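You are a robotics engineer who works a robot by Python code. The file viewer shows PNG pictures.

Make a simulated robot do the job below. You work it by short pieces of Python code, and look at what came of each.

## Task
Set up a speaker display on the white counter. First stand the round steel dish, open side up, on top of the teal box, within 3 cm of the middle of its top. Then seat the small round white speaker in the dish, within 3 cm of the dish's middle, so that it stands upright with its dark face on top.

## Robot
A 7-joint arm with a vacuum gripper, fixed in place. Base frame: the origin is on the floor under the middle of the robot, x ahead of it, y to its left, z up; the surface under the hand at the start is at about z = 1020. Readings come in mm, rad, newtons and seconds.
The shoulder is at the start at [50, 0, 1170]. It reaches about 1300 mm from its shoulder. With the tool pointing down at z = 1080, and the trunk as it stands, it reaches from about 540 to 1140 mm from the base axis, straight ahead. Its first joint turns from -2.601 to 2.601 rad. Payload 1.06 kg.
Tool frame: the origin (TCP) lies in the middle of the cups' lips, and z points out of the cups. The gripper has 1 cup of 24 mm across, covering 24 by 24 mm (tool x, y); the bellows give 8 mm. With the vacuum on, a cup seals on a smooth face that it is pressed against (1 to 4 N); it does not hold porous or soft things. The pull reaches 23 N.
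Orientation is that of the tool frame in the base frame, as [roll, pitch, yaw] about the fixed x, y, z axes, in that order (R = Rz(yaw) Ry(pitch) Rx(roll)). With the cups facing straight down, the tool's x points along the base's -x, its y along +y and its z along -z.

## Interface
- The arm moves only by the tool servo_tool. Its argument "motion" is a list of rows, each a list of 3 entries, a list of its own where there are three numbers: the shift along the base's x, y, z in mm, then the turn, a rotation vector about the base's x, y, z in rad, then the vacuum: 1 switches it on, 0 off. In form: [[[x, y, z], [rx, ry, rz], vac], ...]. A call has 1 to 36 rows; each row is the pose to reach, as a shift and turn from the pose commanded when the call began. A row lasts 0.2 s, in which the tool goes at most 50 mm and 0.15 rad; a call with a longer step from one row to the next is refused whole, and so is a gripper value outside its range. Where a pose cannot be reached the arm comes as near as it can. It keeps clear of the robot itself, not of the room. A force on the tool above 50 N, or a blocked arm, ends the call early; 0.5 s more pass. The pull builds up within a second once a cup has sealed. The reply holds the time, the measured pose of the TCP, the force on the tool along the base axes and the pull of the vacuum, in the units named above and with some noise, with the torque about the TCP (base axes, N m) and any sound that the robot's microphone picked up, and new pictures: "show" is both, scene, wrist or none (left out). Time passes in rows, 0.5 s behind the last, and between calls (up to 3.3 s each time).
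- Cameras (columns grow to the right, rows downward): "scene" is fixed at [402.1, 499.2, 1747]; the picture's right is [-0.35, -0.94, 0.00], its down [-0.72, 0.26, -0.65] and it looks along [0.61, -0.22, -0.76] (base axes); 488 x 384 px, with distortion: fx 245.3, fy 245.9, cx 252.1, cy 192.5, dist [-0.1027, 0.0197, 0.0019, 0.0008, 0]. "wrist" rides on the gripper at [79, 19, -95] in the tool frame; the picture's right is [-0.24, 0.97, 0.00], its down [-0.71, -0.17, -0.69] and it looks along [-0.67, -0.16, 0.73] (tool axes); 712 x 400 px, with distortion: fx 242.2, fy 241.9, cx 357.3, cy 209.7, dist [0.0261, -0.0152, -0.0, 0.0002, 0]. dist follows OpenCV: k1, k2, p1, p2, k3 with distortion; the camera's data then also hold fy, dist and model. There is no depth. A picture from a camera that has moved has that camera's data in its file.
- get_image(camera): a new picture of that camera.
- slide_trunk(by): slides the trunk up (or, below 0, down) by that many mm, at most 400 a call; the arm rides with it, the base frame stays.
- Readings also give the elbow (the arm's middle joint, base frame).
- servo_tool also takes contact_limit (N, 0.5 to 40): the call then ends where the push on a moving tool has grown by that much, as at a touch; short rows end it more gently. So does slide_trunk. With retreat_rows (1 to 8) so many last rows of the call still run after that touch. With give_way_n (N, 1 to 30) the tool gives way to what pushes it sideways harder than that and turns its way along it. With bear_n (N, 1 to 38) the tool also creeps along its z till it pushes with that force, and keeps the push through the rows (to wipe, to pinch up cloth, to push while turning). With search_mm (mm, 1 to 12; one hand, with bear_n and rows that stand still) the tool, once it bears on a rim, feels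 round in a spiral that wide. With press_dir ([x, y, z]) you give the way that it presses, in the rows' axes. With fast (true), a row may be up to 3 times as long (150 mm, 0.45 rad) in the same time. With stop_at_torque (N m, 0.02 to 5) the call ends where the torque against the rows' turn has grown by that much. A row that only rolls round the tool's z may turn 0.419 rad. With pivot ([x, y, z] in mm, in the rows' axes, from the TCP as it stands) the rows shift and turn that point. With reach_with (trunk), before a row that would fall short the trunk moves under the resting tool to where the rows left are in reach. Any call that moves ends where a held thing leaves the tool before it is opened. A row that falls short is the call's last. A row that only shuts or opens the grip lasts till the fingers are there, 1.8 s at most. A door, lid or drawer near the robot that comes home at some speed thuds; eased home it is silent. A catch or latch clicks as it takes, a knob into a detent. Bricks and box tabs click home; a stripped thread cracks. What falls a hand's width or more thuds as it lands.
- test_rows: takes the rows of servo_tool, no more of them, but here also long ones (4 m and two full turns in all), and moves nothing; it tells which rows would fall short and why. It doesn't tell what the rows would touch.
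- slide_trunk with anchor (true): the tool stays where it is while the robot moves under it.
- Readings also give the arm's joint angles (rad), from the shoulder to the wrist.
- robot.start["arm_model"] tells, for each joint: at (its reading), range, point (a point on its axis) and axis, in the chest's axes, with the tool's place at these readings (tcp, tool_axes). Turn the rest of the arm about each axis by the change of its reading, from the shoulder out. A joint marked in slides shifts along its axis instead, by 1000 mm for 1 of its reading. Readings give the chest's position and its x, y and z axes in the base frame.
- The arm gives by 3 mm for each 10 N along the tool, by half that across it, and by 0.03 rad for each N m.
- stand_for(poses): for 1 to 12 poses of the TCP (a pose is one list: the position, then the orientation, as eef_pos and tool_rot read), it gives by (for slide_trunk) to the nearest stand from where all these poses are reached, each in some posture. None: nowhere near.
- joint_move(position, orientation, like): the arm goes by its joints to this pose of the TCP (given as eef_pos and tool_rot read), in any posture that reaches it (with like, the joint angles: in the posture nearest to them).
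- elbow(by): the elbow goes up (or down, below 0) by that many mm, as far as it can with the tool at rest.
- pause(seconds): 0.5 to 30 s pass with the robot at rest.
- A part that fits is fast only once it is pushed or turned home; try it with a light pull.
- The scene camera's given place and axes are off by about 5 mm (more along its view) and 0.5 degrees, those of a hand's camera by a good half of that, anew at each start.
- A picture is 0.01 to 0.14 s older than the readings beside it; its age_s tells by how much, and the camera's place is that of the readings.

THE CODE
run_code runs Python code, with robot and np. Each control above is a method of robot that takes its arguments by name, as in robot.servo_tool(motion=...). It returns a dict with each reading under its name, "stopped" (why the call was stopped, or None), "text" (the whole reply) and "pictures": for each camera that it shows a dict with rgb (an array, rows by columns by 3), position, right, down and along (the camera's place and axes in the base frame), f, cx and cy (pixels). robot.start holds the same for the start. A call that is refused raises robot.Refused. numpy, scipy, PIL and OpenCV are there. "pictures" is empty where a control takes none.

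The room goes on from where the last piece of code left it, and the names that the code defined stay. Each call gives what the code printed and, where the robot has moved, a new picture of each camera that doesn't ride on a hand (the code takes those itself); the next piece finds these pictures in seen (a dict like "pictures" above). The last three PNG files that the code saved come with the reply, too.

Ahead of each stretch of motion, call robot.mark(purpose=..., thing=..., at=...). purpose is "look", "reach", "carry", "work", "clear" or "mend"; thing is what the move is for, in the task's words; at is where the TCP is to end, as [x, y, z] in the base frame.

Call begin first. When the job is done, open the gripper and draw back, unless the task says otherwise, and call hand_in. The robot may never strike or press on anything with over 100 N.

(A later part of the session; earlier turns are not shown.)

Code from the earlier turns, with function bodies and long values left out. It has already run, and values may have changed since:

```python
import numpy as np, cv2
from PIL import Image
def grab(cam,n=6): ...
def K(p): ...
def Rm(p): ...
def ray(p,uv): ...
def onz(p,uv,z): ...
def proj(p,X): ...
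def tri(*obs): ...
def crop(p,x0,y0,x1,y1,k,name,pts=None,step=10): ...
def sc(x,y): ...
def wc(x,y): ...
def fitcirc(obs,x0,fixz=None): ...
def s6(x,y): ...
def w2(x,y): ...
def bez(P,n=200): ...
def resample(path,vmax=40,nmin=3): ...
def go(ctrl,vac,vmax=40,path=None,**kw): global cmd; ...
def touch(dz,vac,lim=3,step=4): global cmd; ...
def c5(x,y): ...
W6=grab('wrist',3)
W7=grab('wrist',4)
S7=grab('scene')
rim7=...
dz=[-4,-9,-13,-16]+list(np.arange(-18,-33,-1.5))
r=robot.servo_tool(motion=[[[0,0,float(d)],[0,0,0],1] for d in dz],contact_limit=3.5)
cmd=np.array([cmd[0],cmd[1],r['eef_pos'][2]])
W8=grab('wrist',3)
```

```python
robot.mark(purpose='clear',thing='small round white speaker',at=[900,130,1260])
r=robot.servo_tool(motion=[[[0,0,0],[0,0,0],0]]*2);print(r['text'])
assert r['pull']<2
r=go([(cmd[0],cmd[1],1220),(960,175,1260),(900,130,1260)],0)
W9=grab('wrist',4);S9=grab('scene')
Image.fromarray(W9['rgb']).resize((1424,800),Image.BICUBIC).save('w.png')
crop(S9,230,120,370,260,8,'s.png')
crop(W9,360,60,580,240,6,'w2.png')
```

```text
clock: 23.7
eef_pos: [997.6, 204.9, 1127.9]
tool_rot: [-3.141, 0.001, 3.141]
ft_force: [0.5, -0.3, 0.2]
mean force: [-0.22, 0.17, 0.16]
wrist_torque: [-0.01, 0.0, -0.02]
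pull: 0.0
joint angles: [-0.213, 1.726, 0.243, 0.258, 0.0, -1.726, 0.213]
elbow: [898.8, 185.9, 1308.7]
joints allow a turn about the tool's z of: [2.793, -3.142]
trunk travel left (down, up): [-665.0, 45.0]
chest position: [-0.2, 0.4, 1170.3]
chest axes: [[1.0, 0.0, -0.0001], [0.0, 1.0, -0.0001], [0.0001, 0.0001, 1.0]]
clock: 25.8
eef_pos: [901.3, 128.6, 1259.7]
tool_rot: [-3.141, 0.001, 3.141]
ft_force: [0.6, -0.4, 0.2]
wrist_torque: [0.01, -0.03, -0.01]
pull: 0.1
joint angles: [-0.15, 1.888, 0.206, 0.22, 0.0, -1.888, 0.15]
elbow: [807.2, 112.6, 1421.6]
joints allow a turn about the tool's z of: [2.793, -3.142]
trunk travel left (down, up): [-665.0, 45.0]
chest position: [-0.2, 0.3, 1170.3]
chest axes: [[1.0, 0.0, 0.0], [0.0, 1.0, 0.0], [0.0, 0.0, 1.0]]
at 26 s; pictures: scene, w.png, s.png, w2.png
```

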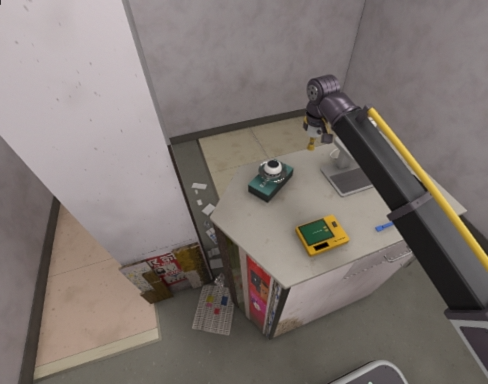

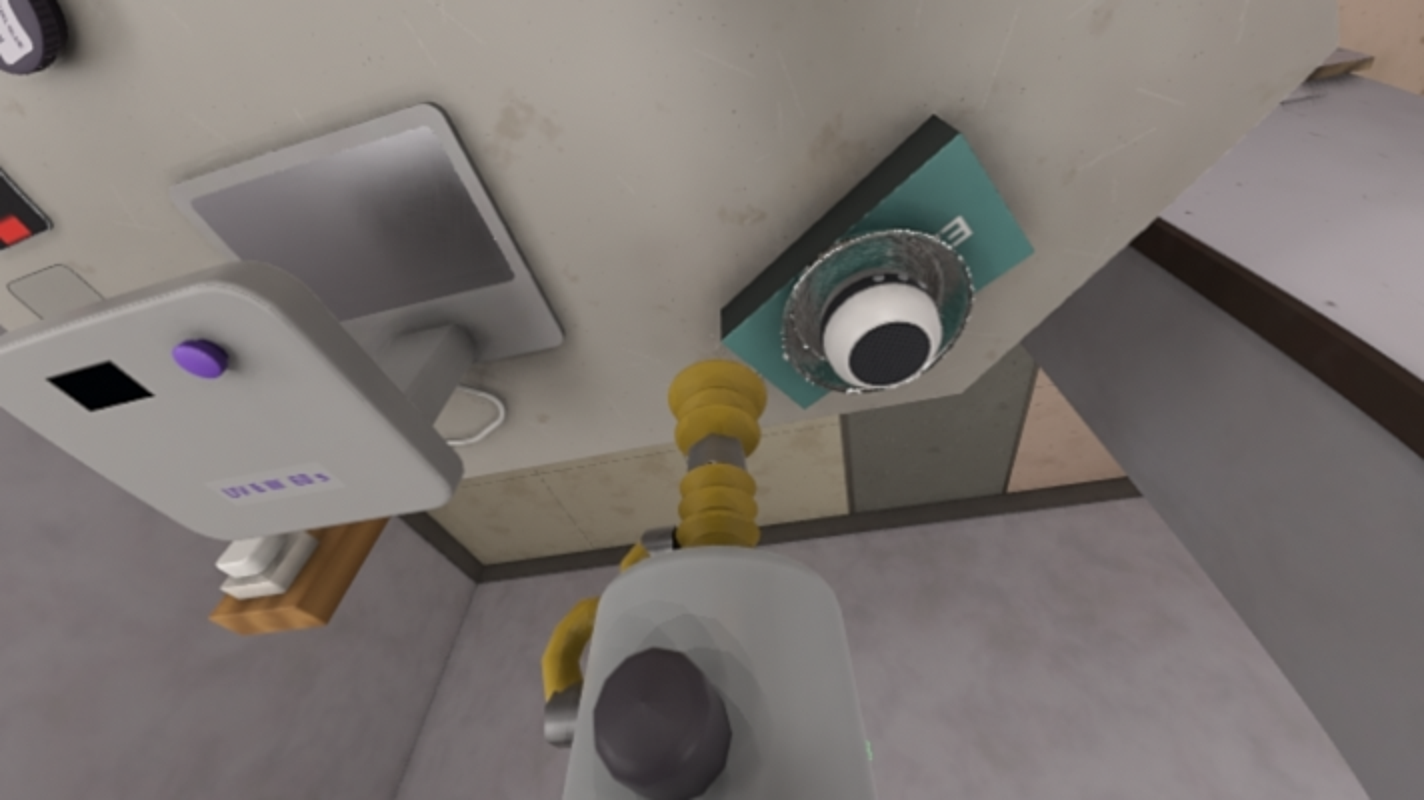

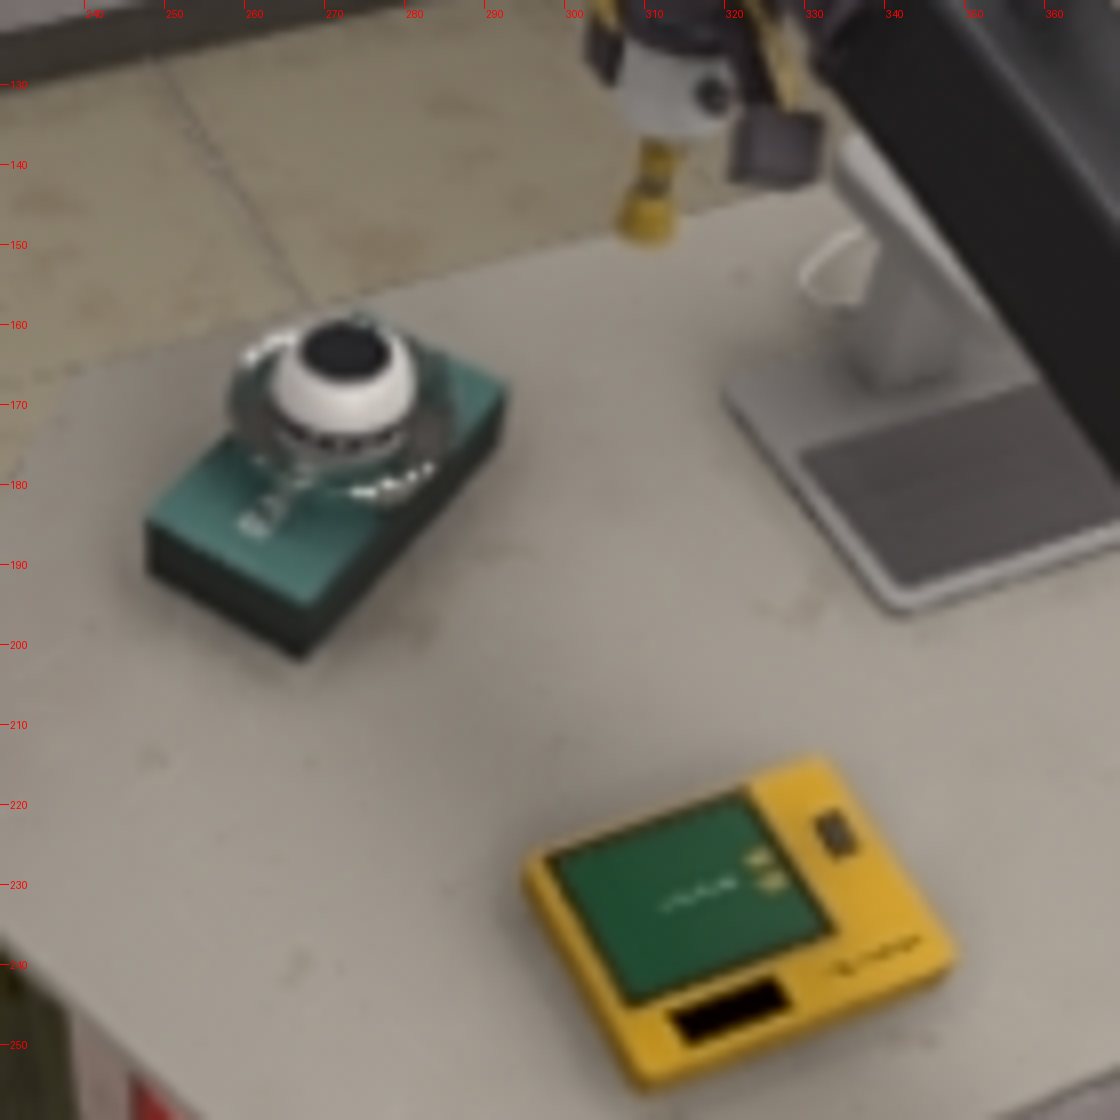

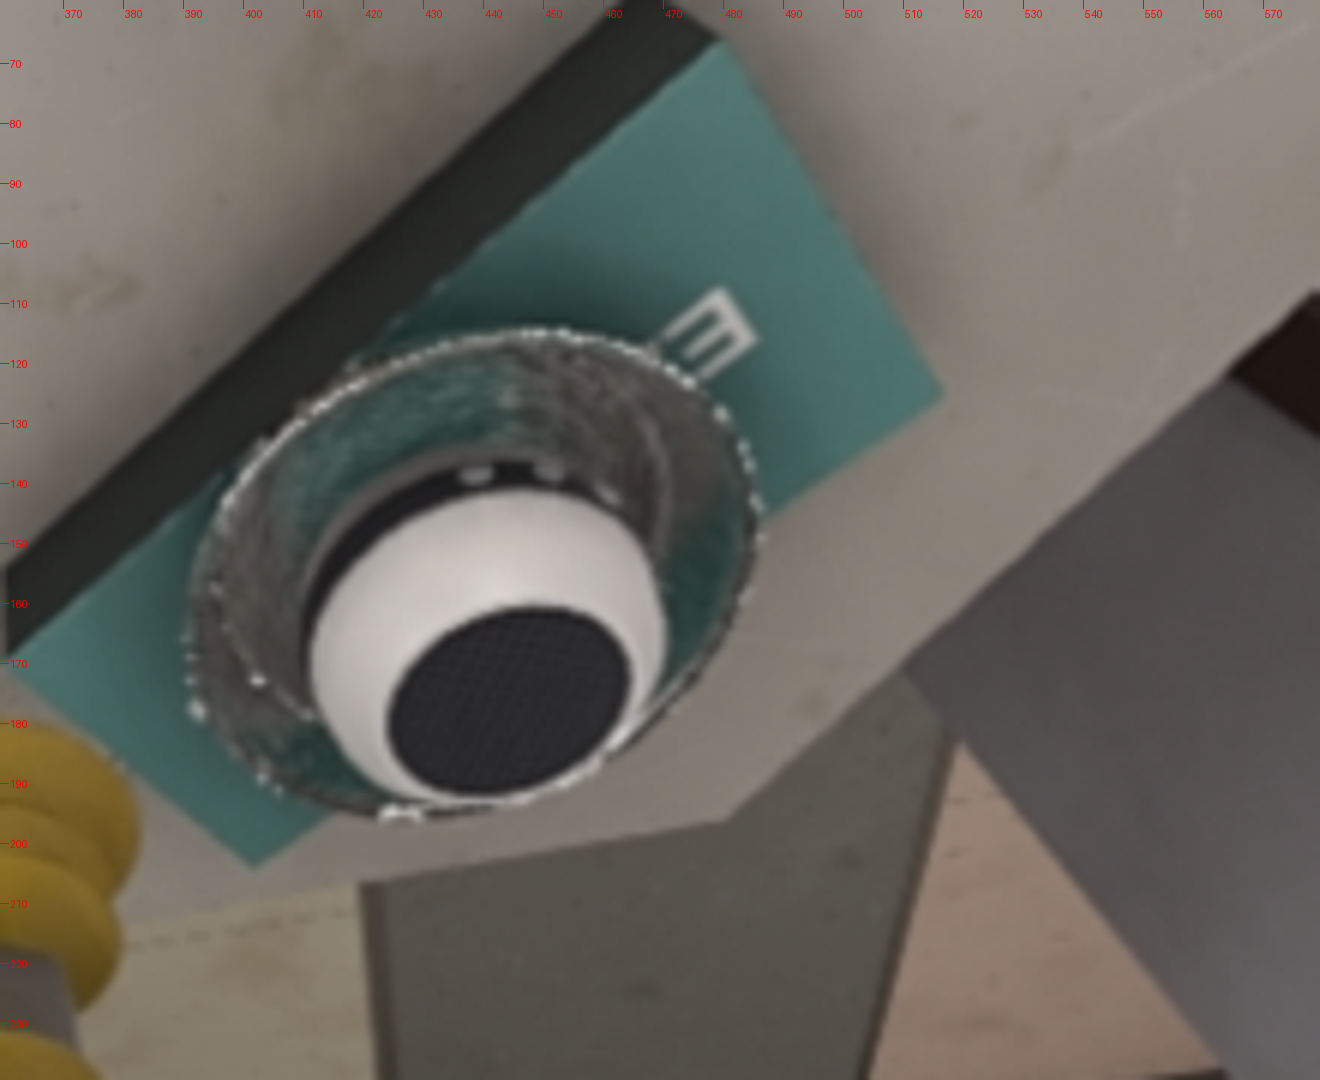

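```python
def c9(x,y): return (360+x/6-.5,60+y/6-.5)
box=np.mean([onz(W9,c9(*a),1068) for a in [(724,38),(5,660),(254,869),(947,396)]],0)
dish=fitcirc([(W9,[c9(*a) for a in [(540,328),(400,358),(280,430),(200,550),(186,660),(265,785),(400,820),(600,770),(720,650),(763,520),(725,410),(640,345)]])],[999,205,1097,56],fixz=1097)[0]
spk=fitcirc([(W9,[c9(*a) for a in [(535,605),(440,635),(387,720),(420,778),(485,796),(580,765),(632,680),(605,628)]])],[999,205,1130,22],fixz=1130)[0]
print(box.round(1),dish,spk,np.linalg.norm(box[:2]-dish[:2]),np.linalg.norm(spk[:2]-dish[:2]))
```

```text
[1001.8  207.2 1068. ] [1000.6  205.4 1097.1   57.2] [1001.4  205.9 1130.    22.1] 2.1610834298322947 0.9433981132056218
at 26 s; pictures: none, as the robot has not moved
```

Request:
hand_in()

```text
Handed in.
```

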